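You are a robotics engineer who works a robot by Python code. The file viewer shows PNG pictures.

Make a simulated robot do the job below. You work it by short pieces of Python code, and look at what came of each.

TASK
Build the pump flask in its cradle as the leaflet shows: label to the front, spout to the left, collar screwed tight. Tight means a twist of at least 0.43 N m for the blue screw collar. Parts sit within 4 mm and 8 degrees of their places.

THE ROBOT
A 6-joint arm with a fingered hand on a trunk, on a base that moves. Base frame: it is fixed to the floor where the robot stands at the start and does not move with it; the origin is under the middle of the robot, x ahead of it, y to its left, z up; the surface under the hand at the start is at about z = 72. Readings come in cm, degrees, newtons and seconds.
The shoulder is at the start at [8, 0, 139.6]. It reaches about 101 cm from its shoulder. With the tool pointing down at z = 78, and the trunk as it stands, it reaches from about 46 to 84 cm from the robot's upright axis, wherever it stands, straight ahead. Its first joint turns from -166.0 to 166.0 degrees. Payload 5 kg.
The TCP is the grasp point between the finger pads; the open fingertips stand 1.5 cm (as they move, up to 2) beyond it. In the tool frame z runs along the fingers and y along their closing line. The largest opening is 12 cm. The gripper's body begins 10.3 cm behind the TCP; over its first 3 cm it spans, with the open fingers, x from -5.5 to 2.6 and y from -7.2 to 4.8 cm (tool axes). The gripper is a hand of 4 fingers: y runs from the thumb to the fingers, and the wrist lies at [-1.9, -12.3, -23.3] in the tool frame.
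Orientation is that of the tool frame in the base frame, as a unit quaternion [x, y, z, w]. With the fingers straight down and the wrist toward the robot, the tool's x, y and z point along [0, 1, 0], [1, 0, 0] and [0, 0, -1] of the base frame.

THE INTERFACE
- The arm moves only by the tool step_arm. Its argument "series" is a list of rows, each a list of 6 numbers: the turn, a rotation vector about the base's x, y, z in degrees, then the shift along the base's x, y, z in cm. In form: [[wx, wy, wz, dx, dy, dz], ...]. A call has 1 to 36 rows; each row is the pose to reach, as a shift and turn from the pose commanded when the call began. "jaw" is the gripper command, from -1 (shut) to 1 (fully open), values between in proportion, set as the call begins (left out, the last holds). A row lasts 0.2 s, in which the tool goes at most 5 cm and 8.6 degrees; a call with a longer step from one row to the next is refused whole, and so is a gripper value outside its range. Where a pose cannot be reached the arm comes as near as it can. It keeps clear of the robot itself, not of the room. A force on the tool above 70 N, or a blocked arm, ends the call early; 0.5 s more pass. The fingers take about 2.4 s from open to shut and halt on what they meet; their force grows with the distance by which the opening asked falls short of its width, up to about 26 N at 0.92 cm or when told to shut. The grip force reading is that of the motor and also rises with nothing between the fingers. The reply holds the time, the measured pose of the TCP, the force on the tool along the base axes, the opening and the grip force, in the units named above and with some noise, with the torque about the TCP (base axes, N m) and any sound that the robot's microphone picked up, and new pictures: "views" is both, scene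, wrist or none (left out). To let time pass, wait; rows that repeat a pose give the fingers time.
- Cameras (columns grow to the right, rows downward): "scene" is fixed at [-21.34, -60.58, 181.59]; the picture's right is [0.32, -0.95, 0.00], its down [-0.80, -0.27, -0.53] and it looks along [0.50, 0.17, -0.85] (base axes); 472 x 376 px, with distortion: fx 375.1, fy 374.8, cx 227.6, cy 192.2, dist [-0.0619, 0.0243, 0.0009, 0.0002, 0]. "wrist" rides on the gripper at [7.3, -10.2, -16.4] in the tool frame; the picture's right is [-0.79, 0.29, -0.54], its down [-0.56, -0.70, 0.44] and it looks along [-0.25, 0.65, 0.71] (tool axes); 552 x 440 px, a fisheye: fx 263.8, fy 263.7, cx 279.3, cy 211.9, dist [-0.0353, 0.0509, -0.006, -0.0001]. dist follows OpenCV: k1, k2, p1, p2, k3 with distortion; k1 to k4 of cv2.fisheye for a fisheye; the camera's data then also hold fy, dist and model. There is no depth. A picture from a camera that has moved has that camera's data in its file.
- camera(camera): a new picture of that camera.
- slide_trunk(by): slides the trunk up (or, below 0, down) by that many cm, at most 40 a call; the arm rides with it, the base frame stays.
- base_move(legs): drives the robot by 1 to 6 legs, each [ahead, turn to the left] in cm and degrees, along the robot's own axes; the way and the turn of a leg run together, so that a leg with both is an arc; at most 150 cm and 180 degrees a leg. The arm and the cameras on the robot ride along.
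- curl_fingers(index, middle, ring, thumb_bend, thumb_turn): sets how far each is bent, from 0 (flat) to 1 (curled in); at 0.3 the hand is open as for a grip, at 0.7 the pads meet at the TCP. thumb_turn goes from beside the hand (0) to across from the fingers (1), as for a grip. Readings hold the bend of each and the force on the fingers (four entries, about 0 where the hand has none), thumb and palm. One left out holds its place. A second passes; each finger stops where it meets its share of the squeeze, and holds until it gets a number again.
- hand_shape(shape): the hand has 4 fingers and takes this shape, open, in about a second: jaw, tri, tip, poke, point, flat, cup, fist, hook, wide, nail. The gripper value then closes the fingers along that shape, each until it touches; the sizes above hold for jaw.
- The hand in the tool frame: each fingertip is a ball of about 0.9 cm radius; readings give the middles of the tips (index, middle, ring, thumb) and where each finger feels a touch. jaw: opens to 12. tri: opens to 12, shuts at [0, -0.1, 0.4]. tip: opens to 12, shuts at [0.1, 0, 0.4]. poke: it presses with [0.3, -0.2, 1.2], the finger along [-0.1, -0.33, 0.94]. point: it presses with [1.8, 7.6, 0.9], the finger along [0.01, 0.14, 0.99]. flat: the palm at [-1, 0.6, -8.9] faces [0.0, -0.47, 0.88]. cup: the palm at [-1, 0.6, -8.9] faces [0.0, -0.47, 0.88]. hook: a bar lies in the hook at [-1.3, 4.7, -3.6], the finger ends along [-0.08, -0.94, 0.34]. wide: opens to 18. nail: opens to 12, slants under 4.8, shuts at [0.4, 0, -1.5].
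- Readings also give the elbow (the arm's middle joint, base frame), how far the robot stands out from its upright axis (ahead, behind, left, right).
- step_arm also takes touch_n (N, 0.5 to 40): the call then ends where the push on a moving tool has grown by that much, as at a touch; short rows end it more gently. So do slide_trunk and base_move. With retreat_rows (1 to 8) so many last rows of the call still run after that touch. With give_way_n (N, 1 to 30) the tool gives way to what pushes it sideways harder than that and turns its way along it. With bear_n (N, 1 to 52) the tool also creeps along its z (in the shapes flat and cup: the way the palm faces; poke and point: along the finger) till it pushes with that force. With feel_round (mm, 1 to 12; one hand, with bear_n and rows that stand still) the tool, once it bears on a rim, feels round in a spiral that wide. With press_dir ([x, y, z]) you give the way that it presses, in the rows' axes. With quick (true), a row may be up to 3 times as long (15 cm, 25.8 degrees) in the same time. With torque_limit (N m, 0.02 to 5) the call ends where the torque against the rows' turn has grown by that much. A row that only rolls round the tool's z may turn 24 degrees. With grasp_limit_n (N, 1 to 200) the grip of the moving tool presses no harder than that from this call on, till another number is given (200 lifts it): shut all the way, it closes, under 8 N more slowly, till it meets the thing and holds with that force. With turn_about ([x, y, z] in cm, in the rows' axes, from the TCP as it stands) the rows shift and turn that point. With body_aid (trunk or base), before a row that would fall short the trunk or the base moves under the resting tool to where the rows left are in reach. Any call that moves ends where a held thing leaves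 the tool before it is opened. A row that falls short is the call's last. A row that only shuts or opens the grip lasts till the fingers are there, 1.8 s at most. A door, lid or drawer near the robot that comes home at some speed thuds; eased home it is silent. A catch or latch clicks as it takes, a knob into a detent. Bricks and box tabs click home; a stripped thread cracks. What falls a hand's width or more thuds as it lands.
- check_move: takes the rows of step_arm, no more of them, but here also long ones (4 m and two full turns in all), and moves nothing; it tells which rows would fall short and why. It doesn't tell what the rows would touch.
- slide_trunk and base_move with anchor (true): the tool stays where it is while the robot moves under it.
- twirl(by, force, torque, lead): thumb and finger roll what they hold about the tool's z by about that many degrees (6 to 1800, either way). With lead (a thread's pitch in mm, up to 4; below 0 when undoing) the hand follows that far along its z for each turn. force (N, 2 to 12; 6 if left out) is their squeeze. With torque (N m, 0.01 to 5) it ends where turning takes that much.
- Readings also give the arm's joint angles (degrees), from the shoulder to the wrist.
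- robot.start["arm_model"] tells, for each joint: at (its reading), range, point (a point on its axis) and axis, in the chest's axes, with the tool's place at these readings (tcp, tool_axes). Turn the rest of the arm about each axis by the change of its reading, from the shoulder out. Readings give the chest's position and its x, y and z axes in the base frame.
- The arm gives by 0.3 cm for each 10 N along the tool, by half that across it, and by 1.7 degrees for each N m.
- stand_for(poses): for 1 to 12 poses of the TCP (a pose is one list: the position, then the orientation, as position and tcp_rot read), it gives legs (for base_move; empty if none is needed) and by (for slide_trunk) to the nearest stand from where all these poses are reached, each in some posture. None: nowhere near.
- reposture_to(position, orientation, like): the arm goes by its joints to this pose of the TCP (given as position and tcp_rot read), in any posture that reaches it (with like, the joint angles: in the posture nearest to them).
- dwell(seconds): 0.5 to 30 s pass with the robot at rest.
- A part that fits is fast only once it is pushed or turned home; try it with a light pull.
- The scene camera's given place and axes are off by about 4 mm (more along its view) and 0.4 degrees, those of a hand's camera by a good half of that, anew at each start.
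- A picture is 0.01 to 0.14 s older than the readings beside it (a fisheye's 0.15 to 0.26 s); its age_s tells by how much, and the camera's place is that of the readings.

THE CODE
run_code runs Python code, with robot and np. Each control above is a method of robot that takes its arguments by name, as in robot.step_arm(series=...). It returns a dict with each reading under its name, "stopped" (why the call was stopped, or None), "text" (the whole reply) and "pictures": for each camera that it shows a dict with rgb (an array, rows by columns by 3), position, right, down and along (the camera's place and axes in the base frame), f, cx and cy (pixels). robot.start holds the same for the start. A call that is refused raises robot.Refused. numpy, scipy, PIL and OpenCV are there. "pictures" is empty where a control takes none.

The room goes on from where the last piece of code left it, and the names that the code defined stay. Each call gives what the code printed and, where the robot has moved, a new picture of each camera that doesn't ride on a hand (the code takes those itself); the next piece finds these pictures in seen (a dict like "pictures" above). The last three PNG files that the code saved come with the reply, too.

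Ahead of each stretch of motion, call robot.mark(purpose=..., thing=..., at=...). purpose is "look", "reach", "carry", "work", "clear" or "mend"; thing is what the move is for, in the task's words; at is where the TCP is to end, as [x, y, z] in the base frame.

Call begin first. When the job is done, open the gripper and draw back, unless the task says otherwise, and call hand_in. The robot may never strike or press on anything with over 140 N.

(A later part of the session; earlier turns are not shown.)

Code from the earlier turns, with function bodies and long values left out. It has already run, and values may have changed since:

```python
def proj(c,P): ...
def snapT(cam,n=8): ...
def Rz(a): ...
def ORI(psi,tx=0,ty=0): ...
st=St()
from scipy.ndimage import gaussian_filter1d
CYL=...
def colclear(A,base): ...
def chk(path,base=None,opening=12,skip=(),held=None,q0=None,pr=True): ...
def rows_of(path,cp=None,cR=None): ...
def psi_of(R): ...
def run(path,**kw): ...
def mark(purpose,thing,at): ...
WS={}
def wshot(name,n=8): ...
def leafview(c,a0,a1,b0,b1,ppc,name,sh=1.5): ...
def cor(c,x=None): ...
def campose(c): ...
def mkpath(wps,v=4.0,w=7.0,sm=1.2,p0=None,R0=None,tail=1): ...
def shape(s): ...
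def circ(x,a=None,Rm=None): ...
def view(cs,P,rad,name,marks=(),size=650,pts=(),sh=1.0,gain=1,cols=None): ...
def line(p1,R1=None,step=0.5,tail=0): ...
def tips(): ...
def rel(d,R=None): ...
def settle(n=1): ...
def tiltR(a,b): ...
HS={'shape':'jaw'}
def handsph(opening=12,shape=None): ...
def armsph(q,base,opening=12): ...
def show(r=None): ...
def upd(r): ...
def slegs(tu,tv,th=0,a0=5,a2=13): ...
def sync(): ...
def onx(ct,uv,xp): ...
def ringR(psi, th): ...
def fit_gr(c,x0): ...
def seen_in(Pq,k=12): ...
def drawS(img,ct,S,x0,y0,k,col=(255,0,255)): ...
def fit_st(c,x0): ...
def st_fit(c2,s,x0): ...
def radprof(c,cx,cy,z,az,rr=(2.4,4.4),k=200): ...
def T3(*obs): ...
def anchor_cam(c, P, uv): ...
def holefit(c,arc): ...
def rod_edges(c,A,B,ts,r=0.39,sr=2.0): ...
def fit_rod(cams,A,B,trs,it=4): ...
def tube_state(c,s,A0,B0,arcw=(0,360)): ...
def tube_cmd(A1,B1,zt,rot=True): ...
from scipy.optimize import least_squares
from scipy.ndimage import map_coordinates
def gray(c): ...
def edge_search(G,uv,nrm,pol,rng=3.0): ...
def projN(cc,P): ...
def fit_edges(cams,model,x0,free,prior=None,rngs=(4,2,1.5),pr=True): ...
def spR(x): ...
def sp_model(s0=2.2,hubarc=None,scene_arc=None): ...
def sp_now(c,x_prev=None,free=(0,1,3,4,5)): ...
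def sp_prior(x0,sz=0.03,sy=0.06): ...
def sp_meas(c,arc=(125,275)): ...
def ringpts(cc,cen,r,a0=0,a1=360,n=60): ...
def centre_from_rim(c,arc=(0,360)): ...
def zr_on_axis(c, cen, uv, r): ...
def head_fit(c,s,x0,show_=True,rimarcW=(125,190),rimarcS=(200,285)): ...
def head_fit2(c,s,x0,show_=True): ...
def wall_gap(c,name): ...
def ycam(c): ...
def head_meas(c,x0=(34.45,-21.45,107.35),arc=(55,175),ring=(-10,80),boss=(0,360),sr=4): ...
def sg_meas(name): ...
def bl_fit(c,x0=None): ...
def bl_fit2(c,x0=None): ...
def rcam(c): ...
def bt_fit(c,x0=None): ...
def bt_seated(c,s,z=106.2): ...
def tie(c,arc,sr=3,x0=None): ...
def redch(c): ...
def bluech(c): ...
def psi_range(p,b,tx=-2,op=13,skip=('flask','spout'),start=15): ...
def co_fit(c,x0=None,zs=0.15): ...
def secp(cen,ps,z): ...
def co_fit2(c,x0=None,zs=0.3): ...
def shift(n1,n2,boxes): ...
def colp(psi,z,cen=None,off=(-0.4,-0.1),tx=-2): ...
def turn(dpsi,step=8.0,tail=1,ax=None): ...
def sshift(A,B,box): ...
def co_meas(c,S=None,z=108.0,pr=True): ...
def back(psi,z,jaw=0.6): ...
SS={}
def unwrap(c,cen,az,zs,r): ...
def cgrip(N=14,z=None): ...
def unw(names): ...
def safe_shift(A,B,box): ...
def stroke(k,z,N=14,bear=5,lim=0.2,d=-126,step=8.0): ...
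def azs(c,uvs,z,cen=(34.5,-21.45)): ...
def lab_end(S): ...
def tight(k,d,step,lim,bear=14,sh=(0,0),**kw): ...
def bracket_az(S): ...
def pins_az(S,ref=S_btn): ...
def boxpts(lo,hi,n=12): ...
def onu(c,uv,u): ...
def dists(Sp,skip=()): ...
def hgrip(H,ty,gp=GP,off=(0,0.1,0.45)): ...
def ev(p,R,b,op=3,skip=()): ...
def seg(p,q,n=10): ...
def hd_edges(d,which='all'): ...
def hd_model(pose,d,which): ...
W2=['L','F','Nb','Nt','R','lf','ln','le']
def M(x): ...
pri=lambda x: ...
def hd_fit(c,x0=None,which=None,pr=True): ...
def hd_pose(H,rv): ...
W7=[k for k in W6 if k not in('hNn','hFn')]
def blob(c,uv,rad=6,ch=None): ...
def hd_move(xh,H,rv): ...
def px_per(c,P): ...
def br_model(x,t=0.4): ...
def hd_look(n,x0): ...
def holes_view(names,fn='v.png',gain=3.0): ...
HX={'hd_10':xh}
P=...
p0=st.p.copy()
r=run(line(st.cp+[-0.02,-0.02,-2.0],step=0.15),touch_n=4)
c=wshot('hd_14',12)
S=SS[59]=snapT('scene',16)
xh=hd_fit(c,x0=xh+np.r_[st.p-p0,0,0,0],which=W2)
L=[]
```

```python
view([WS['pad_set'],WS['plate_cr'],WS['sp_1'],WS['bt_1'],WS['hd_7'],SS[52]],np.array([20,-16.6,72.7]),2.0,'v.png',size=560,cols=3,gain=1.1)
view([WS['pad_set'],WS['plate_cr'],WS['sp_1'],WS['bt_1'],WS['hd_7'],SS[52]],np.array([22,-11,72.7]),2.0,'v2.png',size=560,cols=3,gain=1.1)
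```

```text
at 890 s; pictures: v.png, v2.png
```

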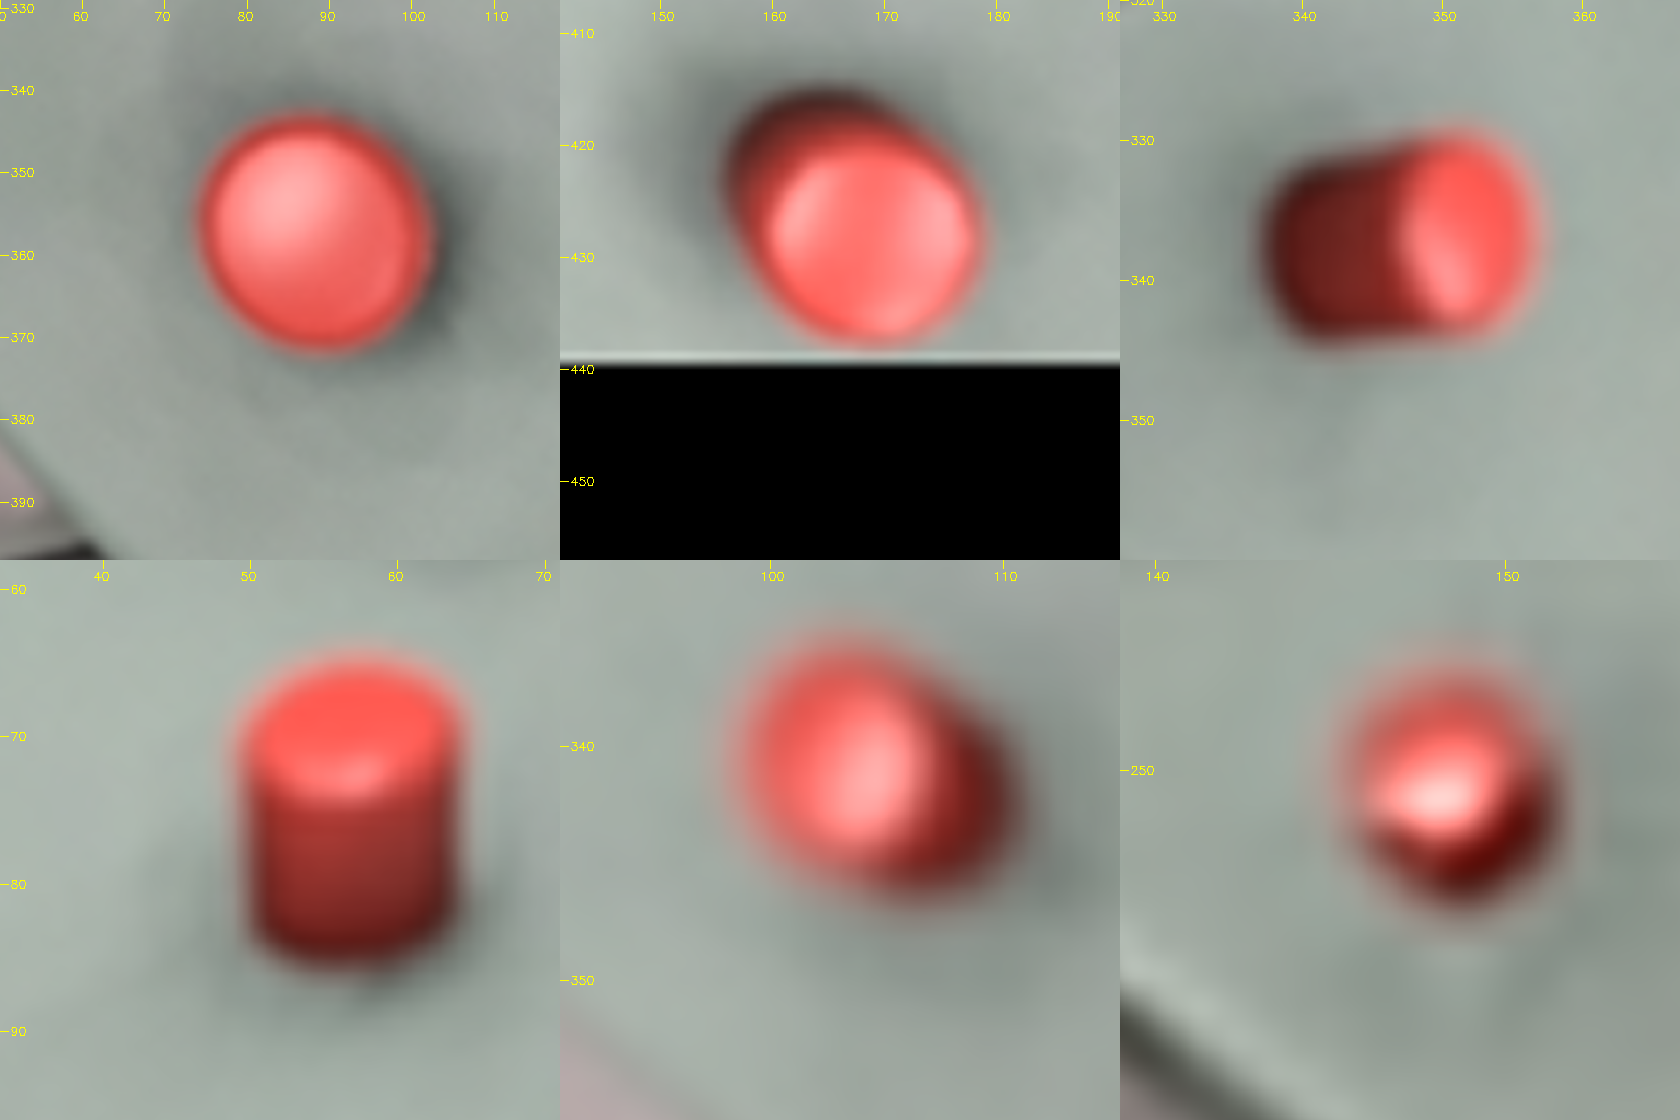

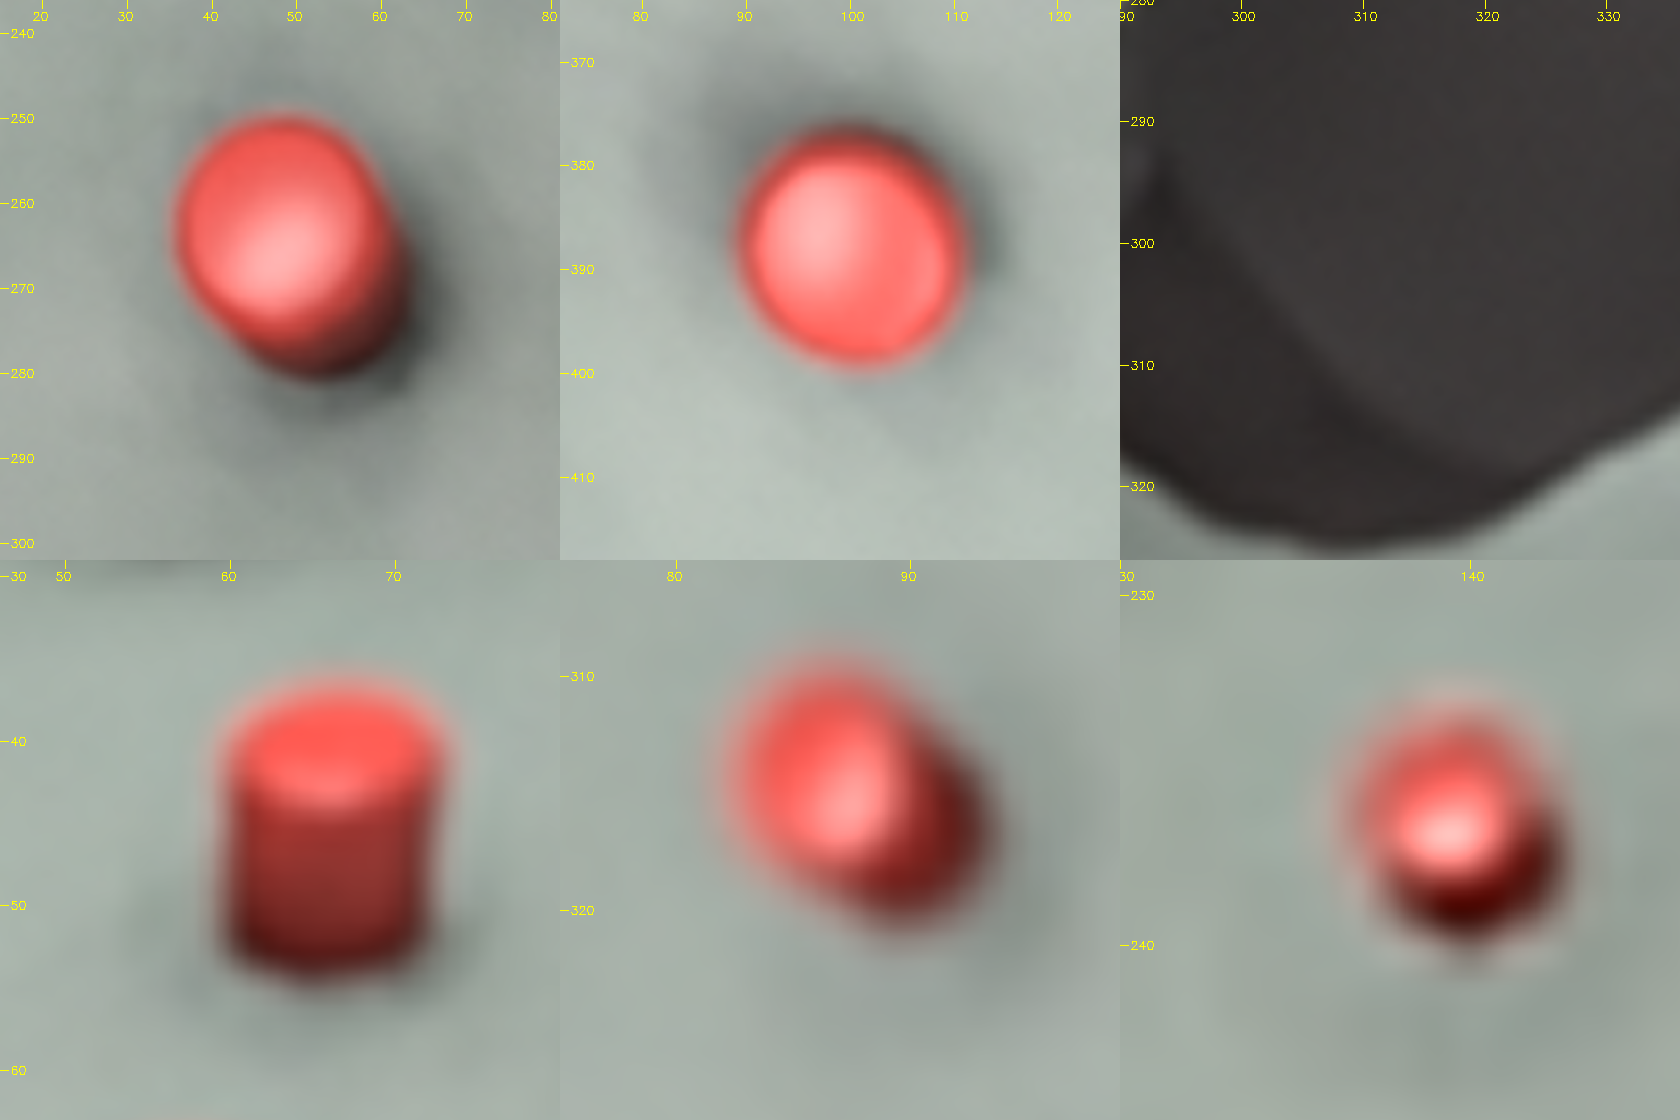

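```python
from scipy.spatial import ConvexHull
def cap_pts(x,r,h,n=72):
    Rm=tiltR(x[3],x[4]); an=np.arange(n)*360/n
    return np.vstack([circ(np.r_[x[:3]+Rm[:,2]*dz,rr],an,Rm) for dz,rr in((0,r),(h-0.16,r),(h-0.05,r-0.08),(h,r-0.22))])
def chroma(c):
    I=c['rgb'].astype(np.float32); return (I[...,0]-I[...,1])/(I[...,0]+I[...,1]+25)
def cap_support(c,x,r,h,dirs):
    uv=proj(cor(c),cap_pts(x,r,h)); d=uv@dirs.T; i=d.argmax(0); return d.max(0),uv[i]
def cap_obs(c,x,r,h,sr=3,angs=None,mask=None):
    angs=np.arange(0,360,10.) if angs is None else np.asarray(angs,float); D=np.c_[np.cos(np.radians(angs)),np.sin(np.radians(angs))]; s0,uv=cap_support(c,x,r,h,D)
    I=c['rgb'].astype(np.float32); G=I[...,0]-I[...,1]; s=np.arange(-sr-2,sr+2.01,0.1); out=[]
    for d,p,ss in zip(D,uv,s0):
        pts=p+s[:,None]*d; pr=map_coordinates(G,[pts[:,1],pts[:,0]],order=1,mode='nearest'); f=-gaussian_filter1d(pr,5,order=1)*10; i=np.argmax(np.where(abs(s)<=sr,f,-1e9))
        out.append(ss+s[i] if f[i]>5 and abs(s[i])<sr-0.05 else np.nan)
    return D,np.array(out)
def cap_fit(cams,x0,r,h,free=(0,1),dims=False,angs=None,sr=3,pri=None):
    x=np.r_[x0,r,h].astype(float); fr=list(free)+([5,6] if dims else [])
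    for it in range(3):
        O=[cap_obs(c,x[:5],x[5],x[6],sr if it==0 else 1.5,None if angs is None else angs[k]) for k,c in enumerate(cams)]
        def f(y):
            z=x.copy(); z[fr]=y; return np.concatenate([(cap_support(c,z[:5],z[5],z[6],D)[0]-o)[~np.isnan(o)] for c,(D,o) in zip(cams,O)]+([pri(z)] if pri else []))
        s_=least_squares(f,x[fr],loss='soft_l1',f_scale=0.3,diff_step=1e-4); x[fr]=s_.x
    print('cap',x.round(2),[(int((~np.isnan(o)).sum()),round(float(np.nanstd(cap_support(c,x[:5],x[5],x[6],D)[0]-o)),2)) for c,(D,o) in zip(cams,O)]); return x
for g in([20,-16.65],[22,-11.1]):
    for n in('pad_set','bt_1','sp_1','hd_7'):
        if n=='sp_1' and g[0]==22: continue
        print(n,end=' '); cap_fit([WS[n]],np.r_[g,72,0,0],0.75,1.6,dims=(n!='hd_7'),sr=4)
    print('scene',end=' '); cap_fit([SS[52]],np.r_[g,72,0,0],0.75,1.6,sr=2)
```

```text
pad_set cap [ 20.39 -16.49  72.     0.     0.     0.82   0.94] [(36, 0.14)]
bt_1 cap [ 20.53 -16.35  72.     0.     0.     0.72   1.56] [(36, 0.13)]
sp_1 cap [ 20.39 -16.49  72.     0.     0.     0.73   1.53] [(36, 0.22)]
hd_7 cap [ 20.58 -16.33  72.     0.     0.     0.75   1.6 ] [(36, 0.18)]
scene cap [ 20.65 -16.38  72.     0.     0.     0.75   1.6 ] [(36, 0.15)]
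pad_set cap [ 22.23 -10.85  72.     0.     0.     0.78   1.4 ] [(35, 0.37)]
bt_1 cap [ 22.29 -10.73  72.     0.     0.     0.7    1.55] [(36, 0.15)]
hd_7 cap [ 22.35 -10.77  72.     0.     0.     0.75   1.6 ] [(36, 0.18)]
scene cap [ 22.43 -10.79  72.     0.     0.     0.75   1.6 ] [(36, 0.15)]
at 890 s; pictures: none, as the robot has not moved
```

```python
HS['shape']='tip'
CYL['flask']=[34.5,-21.45,6.65,107.7]; CYL['dome']=[34.5,-21.45,4.2,108.3]; CYL['bracket']=[34.45,-31.0,3.6,97.6]; CYL['grip']=[34.45,-33.2,1.4,97.6]
PINS=[np.array([32.7,-29.72,98.87]),np.array([36.17,-29.76,98.87])]
CAPS=[np.array([20.5,-16.42,72.0]),np.array([22.3,-10.8,72.0])]
def cap_pose(bottom,psi,ty,tx=0,hz=1.1,off=(0.05,0,0.4)):
    R=ORI(psi,tx,ty); return np.array(bottom)+[0,0,hz]-R@np.array(off),R
for ty in(8,13,18):
    for ps in(-25,-15,25,35):
        pin=PINS[0] if ps<0 else PINS[1]; p,R=cap_pose(pin-[0,0,1.2],ps,ty); H=handsph(2.4); H[:,:3]=H[:,:3]@R.T+p
        d=np.hypot(np.maximum(np.hypot(H[:,0]-34.5,H[:,1]+21.45)-6.65,0),np.maximum(H[:,2]-107.7,0))-H[:,3]
        print(ty,ps,'tips %.1f links %.1f palm %.1f'%(d[[0,12]].min(),d[[1,2,13,14]].min(),np.delete(d,[0,12,1,2,13,14]).min()),ev(p,R,st.base,2.4,('bracket','grip')))
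for ps in(-30,-15,0,20):
    for k in(0,1): print(k,ps,ev(*cap_pose(CAPS[k],ps,13),st.base,3.3))
```

```text
8 -25 tips 0.7 links 0.9 palm 1.2 [-12, 11, 122, -16, -98, 32] a13(flask) h0.7(flask) c7 j17
8 -15 tips 1.1 links 1.5 palm 1.5 [-9, 11, 122, -8, -96, 22] a14(flask) h1.1(flask) c7 j19
8 25 tips 0.6 links 0.9 palm 1.3 [2, 20, 109, 23, -97, -17] a15(flask) h0.6(flask) c7 j18
8 35 tips 0.2 links 0.3 palm 0.8 [4, 22, 105, 29, -99, -26] a15(flask) h0.2(flask) c8 j16
13 -25 tips 0.7 links 1.1 palm 2.0 [-10, 9, 123, -11, -95, 34] a14(flask) h0.7(flask) c7 j20
13 -15 tips 1.1 links 1.7 palm 2.3 [-6, 9, 123, -2, -93, 24] a14(flask) h1.1(flask) c7 j22
13 25 tips 0.6 links 1.1 palm 2.1 [5, 20, 106, 28, -97, -15] a15(flask) h0.6(flask) c8 j18
13 35 tips 0.2 links 0.5 palm 1.5 [6, 23, 102, 33, -100, -24] a15(flask) h0.2(flask) c8 j15
18 -25 tips 0.7 links 1.4 palm 2.7 [-7, 7, 124, -6, -91, 35] a14(flask) h0.7(flask) c7 j23
18 -15 tips 1.1 links 1.9 palm 3.1 [-3, 8, 123, 3, -91, 25] a15(flask) h1.1(flask) c7 j24
18 25 tips 0.6 links 1.3 palm 2.9 [7, 21, 104, 32, -97, -14] a16(flask) h0.6(flask) c8 j18
18 35 tips 0.2 links 0.7 palm 2.3 [7, 24, 98, 37, -101, -23] a16(flask) h0.2(flask) c8 j14
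0 -30 [-40, -7, 97, -33, -67, 81] a17(flask) h2.7(flask) c5 j48
1 -30 [-45, 0, 89, -34, -69, 85] a17(flask) h3.4(flask) c6 j46
0 -15 [-34, -10, 99, -23, -57, 60] a16(flask) h2.1(flask) c3 j48
1 -15 [-40, -3, 92, -26, -59, 66] a15(flask) h2.8(flask) c6 j55
0 0 [-27, -10, 99, -8, -51, 33] a15(flask) h2.1(flask) c3 j48
1 0 [-34, -4, 94, -13, -52, 42] a13(flask) h1.8(flask) c6 j53
0 20 [-18, -8, 97, 15, -53, -3] a14(flask) h0.6(flask) c5 j50
1 20 [-26, -3, 92, 9, -51, 6] a10(flask) h1.5(flask) c6 j55
at 890 s; pictures: none, as the robot has not moved
```

```python
HS['shape']='tri'
mark('clear','handle',st.p-st.R[:,2]*8)
run([rel([0,0,0])]*2,jaw=-0.2)
if max(st.r['finger forces'])>0.8: settle(); show()
sync()
pa=st.cp-st.cR[:,2]*4.5+[0,-1.2,0]; pb=np.array([27.5,-39,102.5]); Rb=ORI(-8,0,18)
P=mkpath([(pa,st.cR,1.6),(pb,Rb,2.8)],v=2.8,w=6,tail=2)
chk(P,opening=4.7,skip=('bracket','grip')); HS['shape']='tip'; print(ev(pb,Rb,st.base,12)); HS['shape']='tri'
r=run(P); c=wshot('hd_15',12); S=SS[60]=S_hd=snapT('scene',24)
view([S,c],np.array([34.4,-30,95]),9,'v.png',size=900,gain=1.4)
```

```text
t891.9 p [ 34.35 -33.36  94.  ] psi 5.4 z [-0.019, 0.41, -0.912] F [-1.21 -0.5   0.1 ] M [0.02 0.02 0.01] w 4.95 g 0.1 ff [0.0, 0.0, 0.0, 0.1, 0.0, 0.0] stop: None | []
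rows 12 bad [] col 6.6 maxdq 5.5 qend [  15.    7.    0.  131.   19. -101.    9.] 
   [(('hand', 'flask'), (3.4, 0)), (('hand', 'dome'), (5.8, 0)), (('arm', 'flask'), (16.7, 0)), (('hand', 'spout'), (16.7, 0)), (('hand', 'leaflet'), (18.2, 0))]
[15, 7, 131, 19, -101, 9] a26(flask) h5.9(bracket) c7 j14
t894.4 p [ 27.54 -39.08 102.36] psi -8.2 z [0.047, 0.314, -0.948] F [-0.94  1.27  0.4 ] M [ 0.02 -0.05  0.  ] w 4.95 g 0.0 ff [0.0, 0.0, 0.1, 0.0, 0.1, 0.0] stop: None | []
at 894 s; pictures: scene, v.png
```

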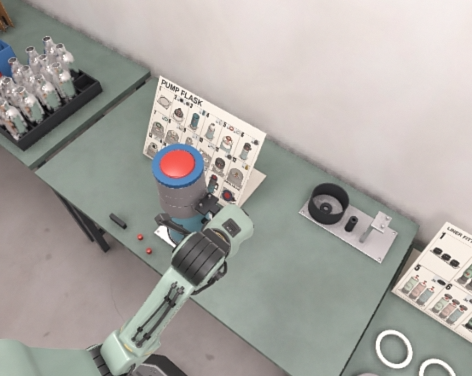

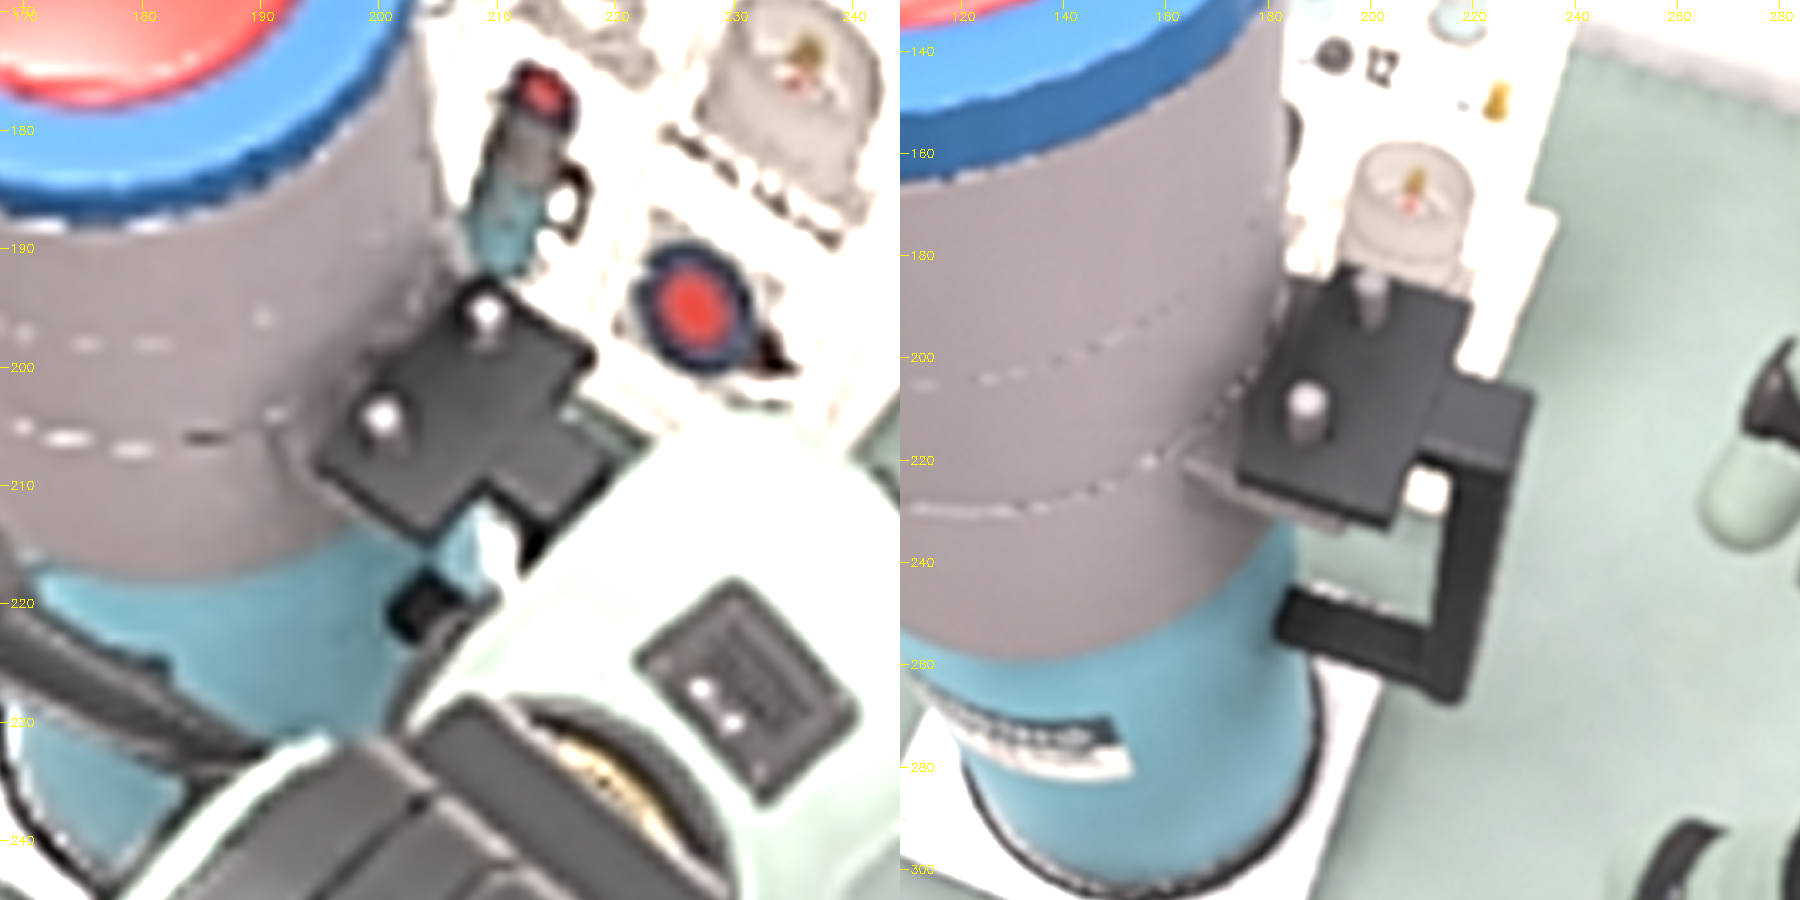

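```python
TYC=12
pc1,Rc1=cap_pose(CAPS[0],-20,TYC)
mark('reach','red cap',pc1)
shape('tip'); HS['shape']='tip'
P=mkpath([(np.array([18.0,-30,92.]),ORI(-16,0,14)),(pc1+[-0.6,-0.6,8],Rc1,3.0),(pc1+[0,0,3.2],Rc1,1.5)],v=3.6,w=6,tail=3)
o=chk(P[:8],opening=12); o=chk(P,opening=4)
if not o['bad'] and o['worst'][0][1][0]>1.5:
    r=run(P,jaw=-0.42); T=tips(); c=wshot('cp_0',10)
    x=cap_fit([c],np.r_[CAPS[0],0,0],0.75,1.55,sr=5)
    view([c],CAPS[0]+[0,0,2],6,'v.png',size=900,marks=np.vstack([cap_pts(x[:5],0.75,1.55,24),T]))
```

```text
t895.3 p [ 27.54 -39.07 102.37] psi -8.2 z [0.044, 0.313, -0.949] F [ 0.07  0.44 -0.7 ] M [-0.01 -0.    0.  ] w 11.4 g 0.1 ff [0.0, 0.0, 0.1, 0.1, 0.0, 0.1] stop: None | []
[[0.15, 6.32, 0.58], [-1.2, -0.43, -5.21], [-3.24, -0.8, -6.58], [-0.04, -6.78, 0.32]] [0.32, 0.91, 0.95, 0.24, 0.98]
rows 8 bad [] col -0.5 maxdq 6.4 qend [-15. -17.   0. 132.  -9. -77.  35.] 
   [(('hand', 'bracket'), (2.2, 3)), (('hand', 'grip'), (2.9, 3)), (('hand', 'flask'), (4.5, 7)), (('hand', 'dome'), (6.9, 7)), (('hand', 'spout'), (16.1, 7))]
rows 21 bad [] col -0.5 maxdq 6.4 qend [-37.  -9.   0. 104. -26. -66.  64.] 
   [(('hand', 'flask'), (2.1, 16)), (('hand', 'table'), (3.3, 17)), (('hand', 'bracket'), (4.6, 2)), (('hand', 'dome'), (4.6, 20)), (('hand', 'grip'), (5.4, 2))]
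t897.5 p [ 18.68 -28.17  90.83] psi -16.3 z [0.072, 0.226, -0.971] F [ 0.88 -0.13 -0.4 ] M [-0.    0.01  0.  ] w 3.35 g 0.6 ff [0.1, 0.0, 0.1, 0.0, 0.1, 0.1] stop: None | []
tips tool [[0.01, 2.34, 0.44], [-1.19, -0.38, -5.61], [-3.24, -0.8, -6.58], [0.02, -2.75, 0.28]]
tips world [[20.95, -28.76, 90.37], [17.58, -30.48, 95.94], [16.55, -32.5, 96.39], [16.05, -27.35, 90.5]]
cap [ 20.64 -16.48  72.     0.     0.     0.75   1.55] [(36, 0.2)]
at 897 s; pictures: scene, v.png
```

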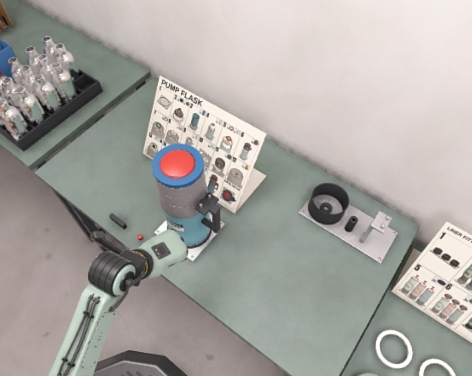

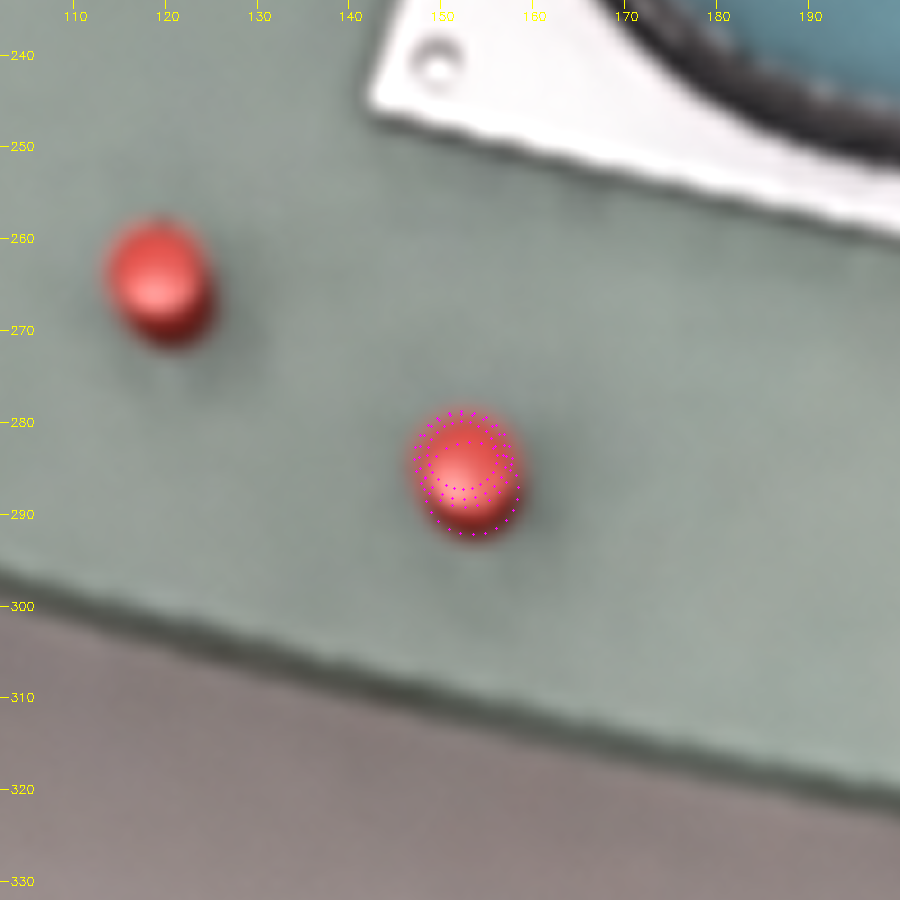

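```python
print(r['text'][-700:]); sync()
pc1,Rc1=cap_pose(np.array([20.58,-16.45,72]),-20,TYC)
for name,wps in {'a':[(pc1+[-0.6,-0.6,8],Rc1,3.0),(pc1+[0,0,3.2],Rc1,1.5),(pc1,Rc1)],
  'b':[(np.array([21.5,-23,84.]),Rc1,3.0),(pc1+[0,0,3.2],Rc1,1.5),(pc1,Rc1)]}.items():
    P=mkpath(wps,v=3,w=6,tail=0); o=chk(P,opening=3.4); print([round(colclear(armsph(q,st.base,3)[0],st.base),1) for q in o['Q']])
    print(robot.check_move(series=rows_of(P))['text'][:600])
```

```text
0.95, 0.57, 1.0]
finger forces: [0.1, 0.0, 0.1, 0.0, 0.1, 0.1]
fingertips: [[0.01, 2.34, 0.44], [-1.19, -0.38, -5.61], [-3.24, -0.8, -6.58], [0.02, -2.75, 0.28]]
joint angles: [-13.2, -16.4, 0.0, 133.4, -7.3, -78.3, 32.4]
elbow: [-37.06, -28.65, 101.0]
out of reach, approached as far as the arm can: row 8 (row 8: the arm would meet the robot's body; short by 1.3 cm and 0.0 degrees)
joints allow a turn about the tool's z of: [50.0, 0.0]
trunk travel left (down, up): [-68.9, 15.1]
robot x, y, heading: [-37.0, -26.96, -19.0]
stands out: [51.0, 29.6, 33.8, 33.8]
chest position: [-37.07, -26.71, 141.02]
chest axes: [[0.947, -0.3212, 0.0], [0.3212, 0.947, 0.0001], [0.0, 0.0, 1.0]]
stops so far: 1
rows 13 bad [] col -0.4 maxdq 5.6 qend [-36.  -9.   0.  98. -27. -61.  67.] 
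   [(('hand', 'table'), (0.1, 12)), (('hand', 'flask'), (2.2, 12)), (('hand', 'dome'), (4.6, 10)), (('hand', 'bracket'), (6.6, 0)), (('hand', 'spout'), (8.8, 12))]
[-0.4, -0.3, -0.1, 0.5, 1.3, 2.2, 2.9, 3.3, 3.5, 3.7, 3.8, 3.9, 4.0]
every row is in reach
fingertips at the last pose, as now bent (base frame): [[16.5, -23.6, 72.9], [12.7, -23.9, 78.6], [11.0, -25.4, 79.1], [12.3, -20.5, 73.1]]
rows 15 bad [] col -0.3 maxdq 4.3 qend [-36.  -9.   0.  98. -27. -61.  67.] 
   [(('hand', 'table'), (0.1, 14)), (('hand', 'flask'), (1.4, 7)), (('hand', 'dome'), (3.9, 7)), (('hand', 'bracket'), (5.6, 3)), (('hand', 'spout'), (8.8, 14))]
[-0.3, -0.1, 0.4, 1.1, 1.8, 2.3, 2.6, 2.7, 2.9, 3.2, 3.4, 3.7, 3.8, 3.9, 4.0]
every row is in reach
fingertips at the last pose, as now bent (base frame): [[16.5, -23.6, 72.9], [12.7, -23.9, 78.6], [11.0, -25.4, 79.1], [12.3, -20.5, 73.1]]
at 897 s; pictures: scene
```

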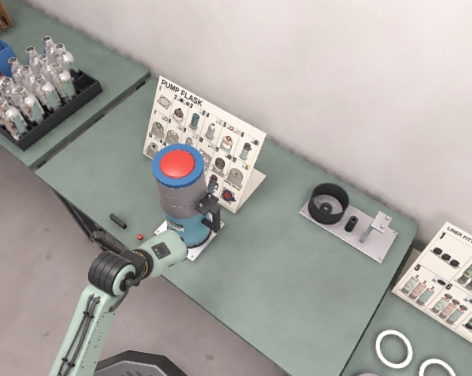

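```python
TXC=-2.5
pc1,Rc1=cap_pose(np.array([20.58,-16.45,72]),-20,TYC,TXC,off=(0.05,-0.1,0.38))
P=mkpath([(pc1+[-0.4,-0.8,8],Rc1,3.0),(pc1+[0,0,2.6],Rc1,1.5)],v=3,w=6,tail=3); o=chk(P,opening=3.4)
t=robot.check_move(series=rows_of(P))['text']; print(t[:200])
if t.startswith('every'):
    r=run(P); T=tips(); c=wshot('cp_1',10)
    x=cap_fit([c],np.r_[CAPS[0],0,0],0.75,1.55,sr=5)
    view([c],CAPS[0]+[0,0,2],5,'v.png',size=900,marks=np.vstack([cap_pts(x[:5],0.75,1.55,24),T]))
```

```text
rows 16 bad [] col -0.4 maxdq 5.7 qend [-38. -10.   0. 102. -30. -63.  67.] 
   [(('hand', 'flask'), (2.3, 15)), (('hand', 'table'), (2.7, 15)), (('hand', 'dome'), (4.7, 12)), (('hand', 'bracket'), (6.6, 0)), (('hand', 'spout'), (8.9, 15))]
would fall short: row 2, 3, 4 (row 2: the arm would meet the robot's body; short by 0.9 cm and 0.0 degrees; another posture of the arm reaches the last pose; with body_aid the robot looks for a place
at 897 s; pictures: scene
```

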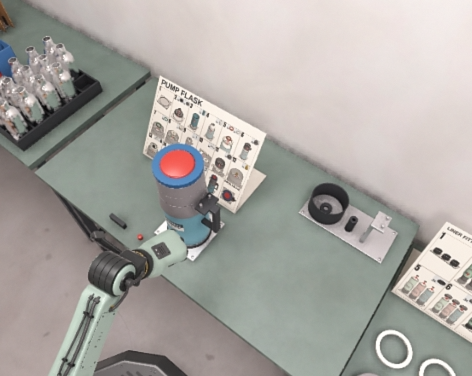

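```python
P=mkpath([(np.array([20.8,-23.5,86.]),ORI(-16,0,13),3.0),(pc1+[0,-0.6,7],ORI(-20,-1,TYC),3.0),(pc1+[0,0,2.6],Rc1,1.5)],v=3,w=6,tail=3); o=chk(P,opening=3.4)
t=robot.check_move(series=rows_of(P))['text']; print(t[:200])
if t.startswith('every') and o['worst'][0][1][0]>1.5:
    r=run(P); T=tips(); c=wshot('cp_1',10)
    x=cap_fit([c],np.r_[CAPS[0],0,0],0.75,1.55,sr=5)
    view([c],CAPS[0]+[0,0,2],5,'v.png',size=900,marks=np.vstack([cap_pts(x[:5],0.75,1.55,24),T]))
```

```text
rows 15 bad [] col -0.3 maxdq 6.1 qend [-38. -10.   0. 102. -30. -63.  67.] 
   [(('hand', 'flask'), (1.8, 5)), (('hand', 'table'), (2.7, 14)), (('hand', 'dome'), (4.2, 5)), (('hand', 'bracket'), (6.0, 2)), (('hand', 'spout'), (8.9, 14))]
every row is in reach
fingertips at the last pose, as now bent (base frame): [[16.6, -23.7, 75.6], [12.6, -23.8, 81.1], [10.9, -25.3, 81.6], [12.4, -20.6, 75.5]]
t900.6 p [ 20.85 -16.69  76.09] psi -20.3 z [0.109, 0.191, -0.976] F [0.41 0.03 0.5 ] M [ 0.01 -0.02  0.01] w 3.39 g 0.1 ff [0.0, 0.0, 0.0, 0.1, 0.0, 0.0] stop: None | []
tips tool [[0.11, 2.62, 0.49], [-1.16, -0.46, -5.48], [-3.32, -0.71, -6.54], [0.02, -2.75, 0.28]]
tips world [[23.35, -17.39, 75.67], [19.39, -18.63, 81.11], [18.32, -20.73, 81.67], [18.27, -15.65, 75.66]]
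cap [ 20.64 -16.44  72.     0.     0.     0.75   1.55] [(25, 0.23)]
at 901 s; pictures: scene, v.png
```

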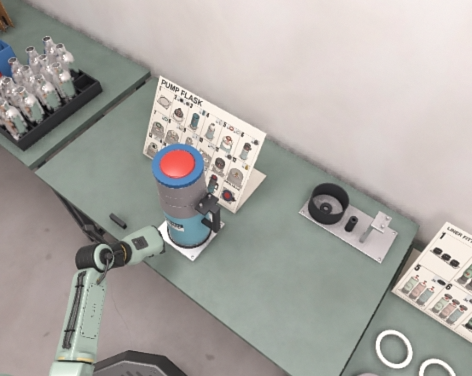

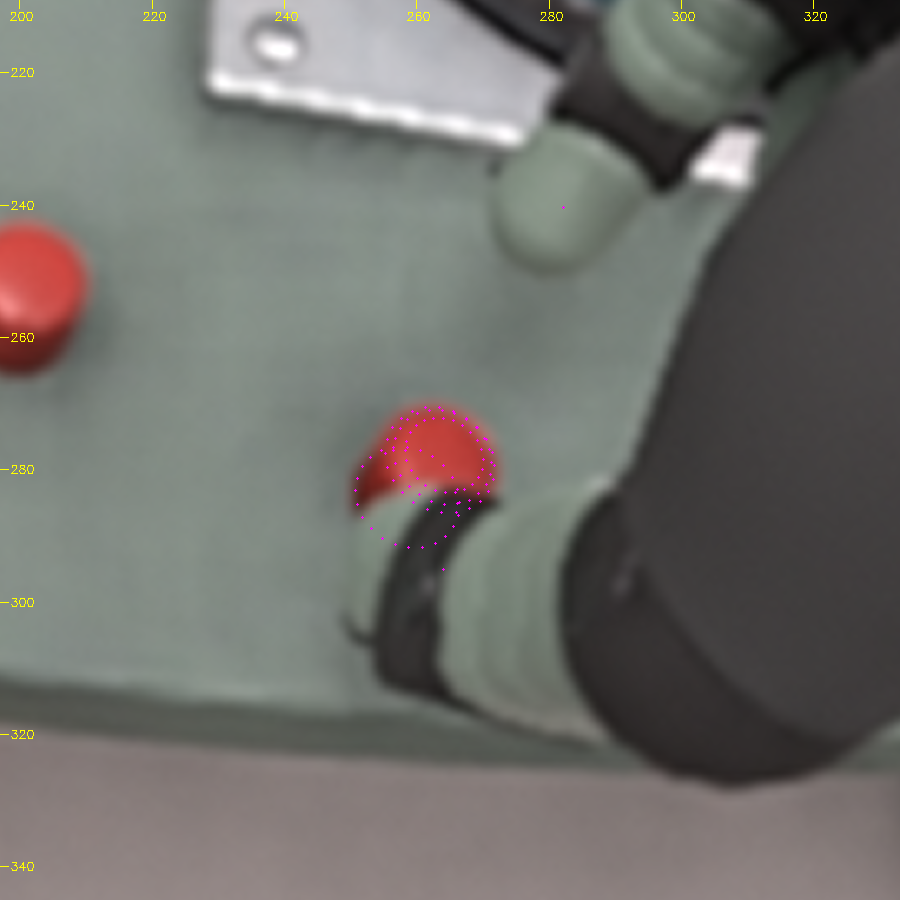

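```python
P=line(st.cp+[-0.2,-0.05,-1.6],step=0.55)+[rel([-0.2,-0.05,-d]) for d in(1.95,2.2,2.4,2.55,2.6,2.6)]
r=run(P,touch_n=3); T=tips(); c=wshot('cp_2',10)
x=cap_fit([c],np.r_[CAPS[0],0,0],0.75,1.55,sr=4)
view([c],CAPS[0]+[0,0,1],4,'v.png',size=900,marks=np.vstack([cap_pts(x[:5],0.75,1.55,24),T]))
```

```text
t902.7 p [ 20.43 -16.79  73.59] psi -20.3 z [0.109, 0.191, -0.976] F [-0.29 -0.09  0.9 ] M [ 0.02 -0.02  0.01] w 3.42 g 0.0 ff [0.0, 0.0, 0.1, 0.1, 0.6, 0.0] stop: stopped in row 8: the force on the tool changed by as much as was asked; the commanded pose now lies on the row's line, as far along as the tool got | []
tips tool [[0.11, 2.62, 0.49], [-1.16, -0.46, -5.48], [-3.32, -0.71, -6.54], [0.07, -2.7, 0.33]]
tips world [[22.99, -17.54, 73.28], [19.04, -18.78, 78.72], [17.97, -20.88, 79.27], [17.98, -15.77, 73.23]]
cap [ 20.67 -16.64  72.     0.     0.     0.75   1.55] [(36, 0.1)]
at 903 s; pictures: scene, v.png
```

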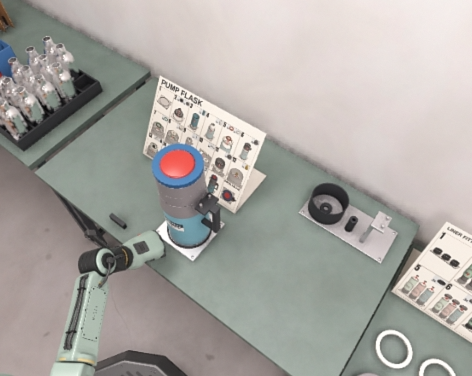

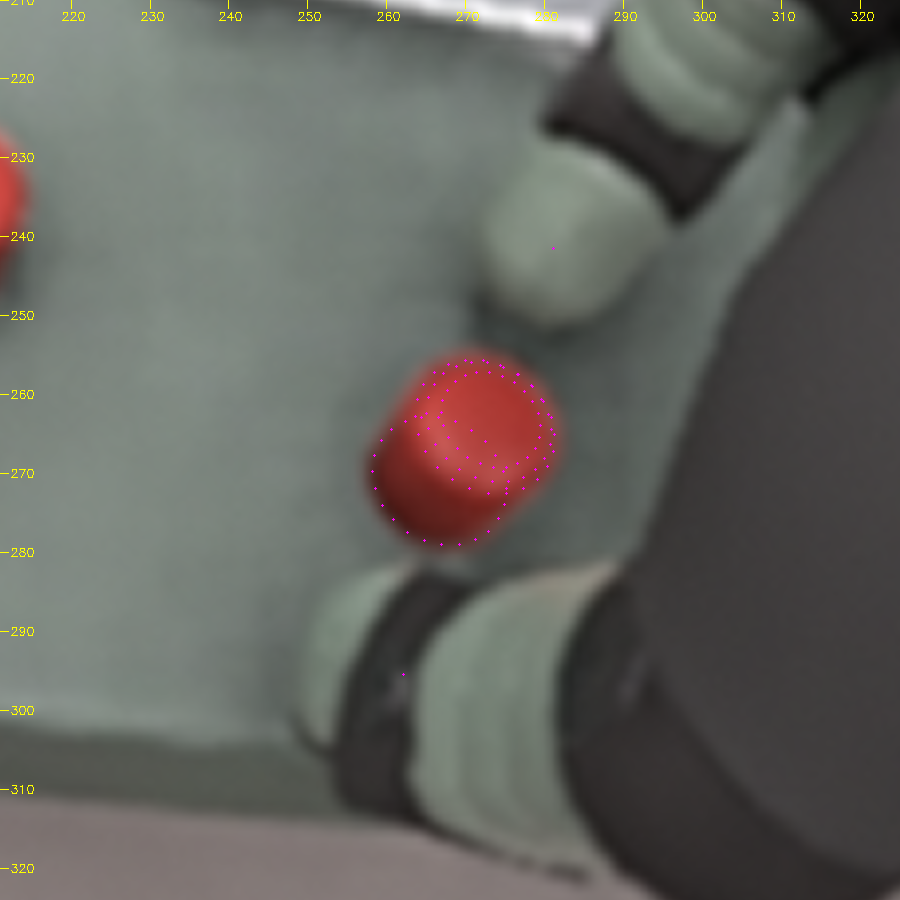

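```python
sync(); r=run([rel([0,0,0])]*2,jaw=-1,grasp_limit_n=9); T=tips(); print(st.r.get('touch'))
c=wshot('cp_3',10); view([c],CAPS[0]+[0,0,1],4,'v.png',size=900,marks=np.vstack([cap_pts(x[:5],0.75,1.55,24),T]))
```

```text
t904.6 p [ 20.43 -16.79  73.58] psi -20.3 z [0.109, 0.191, -0.976] F [-0.47  1.11  0.3 ] M [-0.02  0.03 -0.04] w 0.97 g 9.2 ff [8.6, 0.1, 0.1, 0.0, 8.9, 0.0] stop: None | []
tips tool [[0.34, 1.22, 0.53], [-1.21, -0.43, -6.35], [-3.19, -0.83, -7.27], [-0.03, -1.7, 0.32]]
tips world [[21.76, -16.84, 73.23], [18.96, -19.0, 79.54], [17.83, -20.86, 80.0], [18.88, -16.21, 73.24]]
[[0.21, 0.65, 0.51], None, None, [-0.05, -1.1, 0.38]]
at 905 s; pictures: scene, v.png
```

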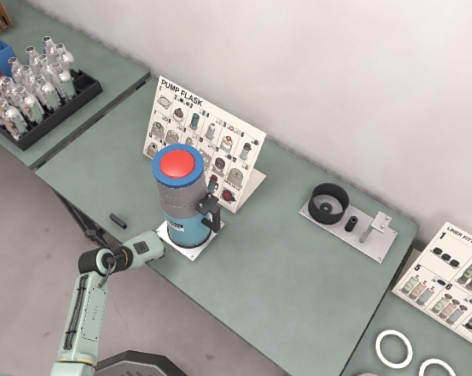

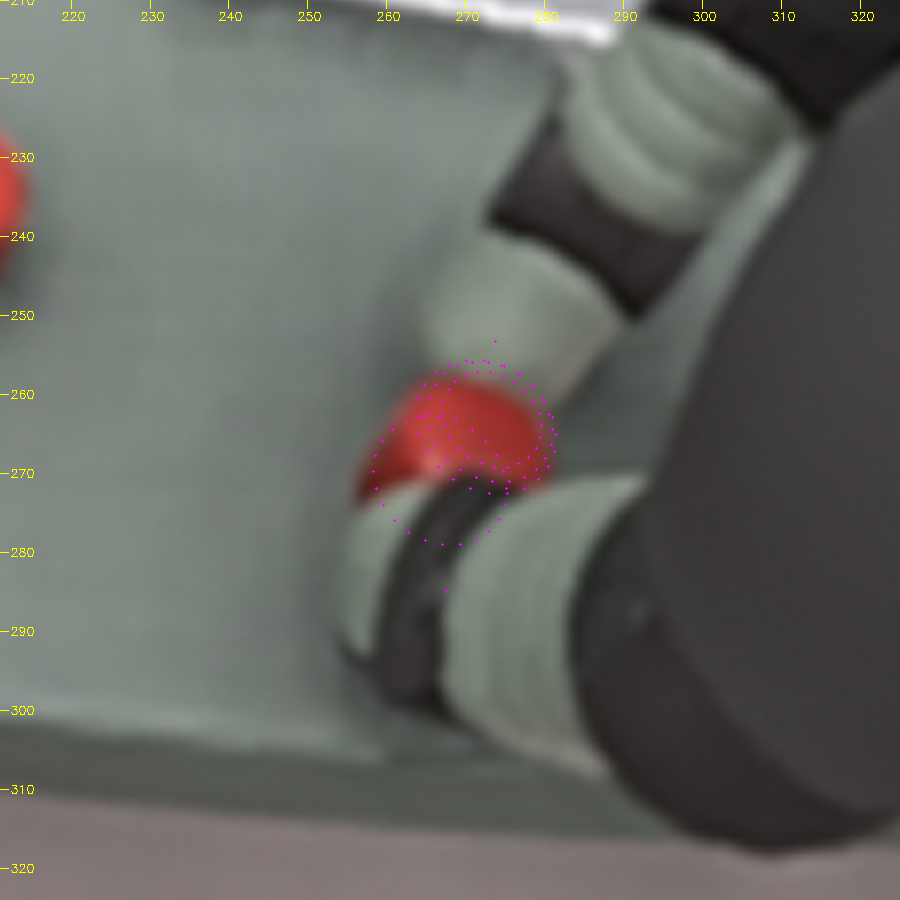

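```python
ANG=[np.arange(180,356,5.)]
x=cap_fit([WS['cp_2']],np.r_[CAPS[0],0,0],0.75,1.55,dims=True,sr=3); CR,CH=0.77,1.55
x=cap_fit([c],np.r_[20.45,-16.6,72,0,0],CR,CH,angs=ANG,sr=3)
x2=cap_fit([c],x[:5],CR,CH,free=(0,1,3,4),angs=ANG,sr=3,pri=lambda z:z[3:5]/10)
pc,Rc=campose(cor(c)); cp_t=Rc.T@(x[:3]-pc); cp_R=Rc.T@np.eye(3); print('cap bottom in tool',cp_t.round(2),'axis',cp_R[:,2].round(3))
def cp_pose(B,psi):
    R=Rz(psi-psi_of(cp_R.T))@cp_R.T; return np.array(B)-R@cp_t,R
pp,Rp=cp_pose(PINS[0]+[-0.6,-2.6,0.5],-18)
sync()
P=mkpath([(st.cp+[0,0,3.5],st.cR,1.5),(np.array([21.3,-24,87.]),ORI(-14,0,13),3.2),(np.array([24.5,-33,99.5]),ORI(-12,0,13),3.2),(pp+[-1.5,-1.2,1.5],Rp,2.5),(pp,Rp,1.2)],v=3.2,w=6,tail=3)
o=chk(P,opening=2,skip=('table',)); print([round(colclear(armsph(q,st.base,3)[0],st.base),1) for q in o['Q']])
print(robot.check_move(series=rows_of(P))['text'][:200])
```

```text
cap [ 20.68 -16.64  72.     0.     0.     0.77   1.56] [(36, 0.11)]
cap [ 20.42 -16.5   72.     0.     0.     0.77   1.55] [(36, 0.22)]
cap [ 20.3  -16.45  72.     3.69   7.51   0.77   1.55] [(36, 0.17)]
cap bottom in tool [-0.05 -0.11  1.83] axis [ 0.21  0.03 -0.98]
rows 23 bad [] col 1.9 maxdq 7.3 qend [ -4.   9.   0. 127.  -4. -95.  23.] 
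   [(('hand', 'flask'), (1.9, 6)), (('hand', 'bracket'), (2.3, 22)), (('hand', 'grip'), (2.3, 22)), (('hand', 'dome'), (4.3, 6)), (('hand', 'spout'), (9.4, 1))]
[3.4, 3.3, 3.2, 2.9, 2.5, 2.0, 1.9, 2.2, 3.0, 4.3, 5.5, 5.7, 6.0, 6.2, 6.4, 6.6, 6.7, 6.7, 6.7, 6.7, 6.7, 6.7, 6.7]
every row is in reach
fingertips at the last pose, as now bent (base frame): [[21.7, -41.4, 100.9], [18.5, -42.7, 107.2], [16.9, -44.3, 107.6], [19.1, -40.0, 100.9]]
at 905 s; pictures: scene
```

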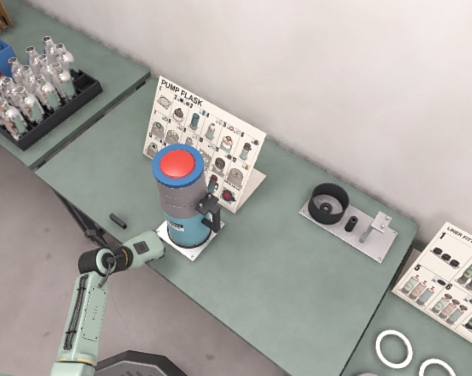

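```python
x=cap_fit([c],np.r_[20.3,-16.6,72.25,0,0],CR,CH,angs=ANG,sr=3); cp_t=Rc.T@(x[:3]-pc); print(cp_t)
PINC=[np.array([32.55,-29.83,99.12]),np.array([35.95,-29.87,99.12])]
pp,Rp=cp_pose(PINC[0]+[-0.4,-2.5,0.5],-18)
P=mkpath([(st.cp+[0,0,3.5],st.cR,1.5),(np.array([21.3,-24,87.]),ORI(-14,0,13),3.2),(np.array([24.5,-33,99.5]),ORI(-12,0,13),3.2),(pp+[-1.5,-1.2,1.5],Rp,2.5),(pp,Rp,1.2)],v=3.2,w=6,tail=3)
mark('carry','red cap',cp_pose(PINC[0]-[0,0,0.7],-18)[0])
r=run(P); T=tips(); print(st.r.get('touch')); c=wshot('cp_4',16); S=SS[61]=snapT('scene',16)
pc,Rc=campose(cor(c)); x=cap_fit([c],np.r_[pc+Rc@cp_t,0,0],CR,CH,angs=ANG,sr=3)
view([S,c],PINC[0]+[0.5,-1.3,0],4.5,'v.png',size=900,gain=1.3,marks=np.vstack([cap_pts(x[:5],CR,CH,24)]+[circ(np.r_[p_,0.34],np.arange(0,360,20)) for p_ in PINC]))
```

```text
cap [ 20.28 -16.41  72.25   0.     0.     0.77   1.55] [(36, 0.2)]
[ 0.04 -0.26  1.59]
t909.4 p [ 32.36 -32.87 101.3 ] psi -17.5 z [0.093, 0.19, -0.977] F [-0.91  0.54  0.  ] M [0.01 0.   0.  ] w 0.96 g 8.7 ff [7.5, 0.0, 0.0, 0.0, 7.3, 0.0] stop: None | []
tips tool [[0.38, 1.14, 0.43], [-1.1, -0.32, -6.88], [-3.31, -0.47, -7.74], [0.09, -1.65, 0.26]]
tips world [[33.57, -32.75, 100.98], [31.07, -35.08, 107.76], [30.21, -37.27, 108.13], [30.82, -32.21, 100.99]]
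[[0.18, 0.47, 0.47], None, None, [0.08, -1.1, 0.42]]
cap [ 32.04 -32.23  99.83   0.     0.     0.77   1.55] [(36, 0.43)]
at 909 s; pictures: scene, v.png
```

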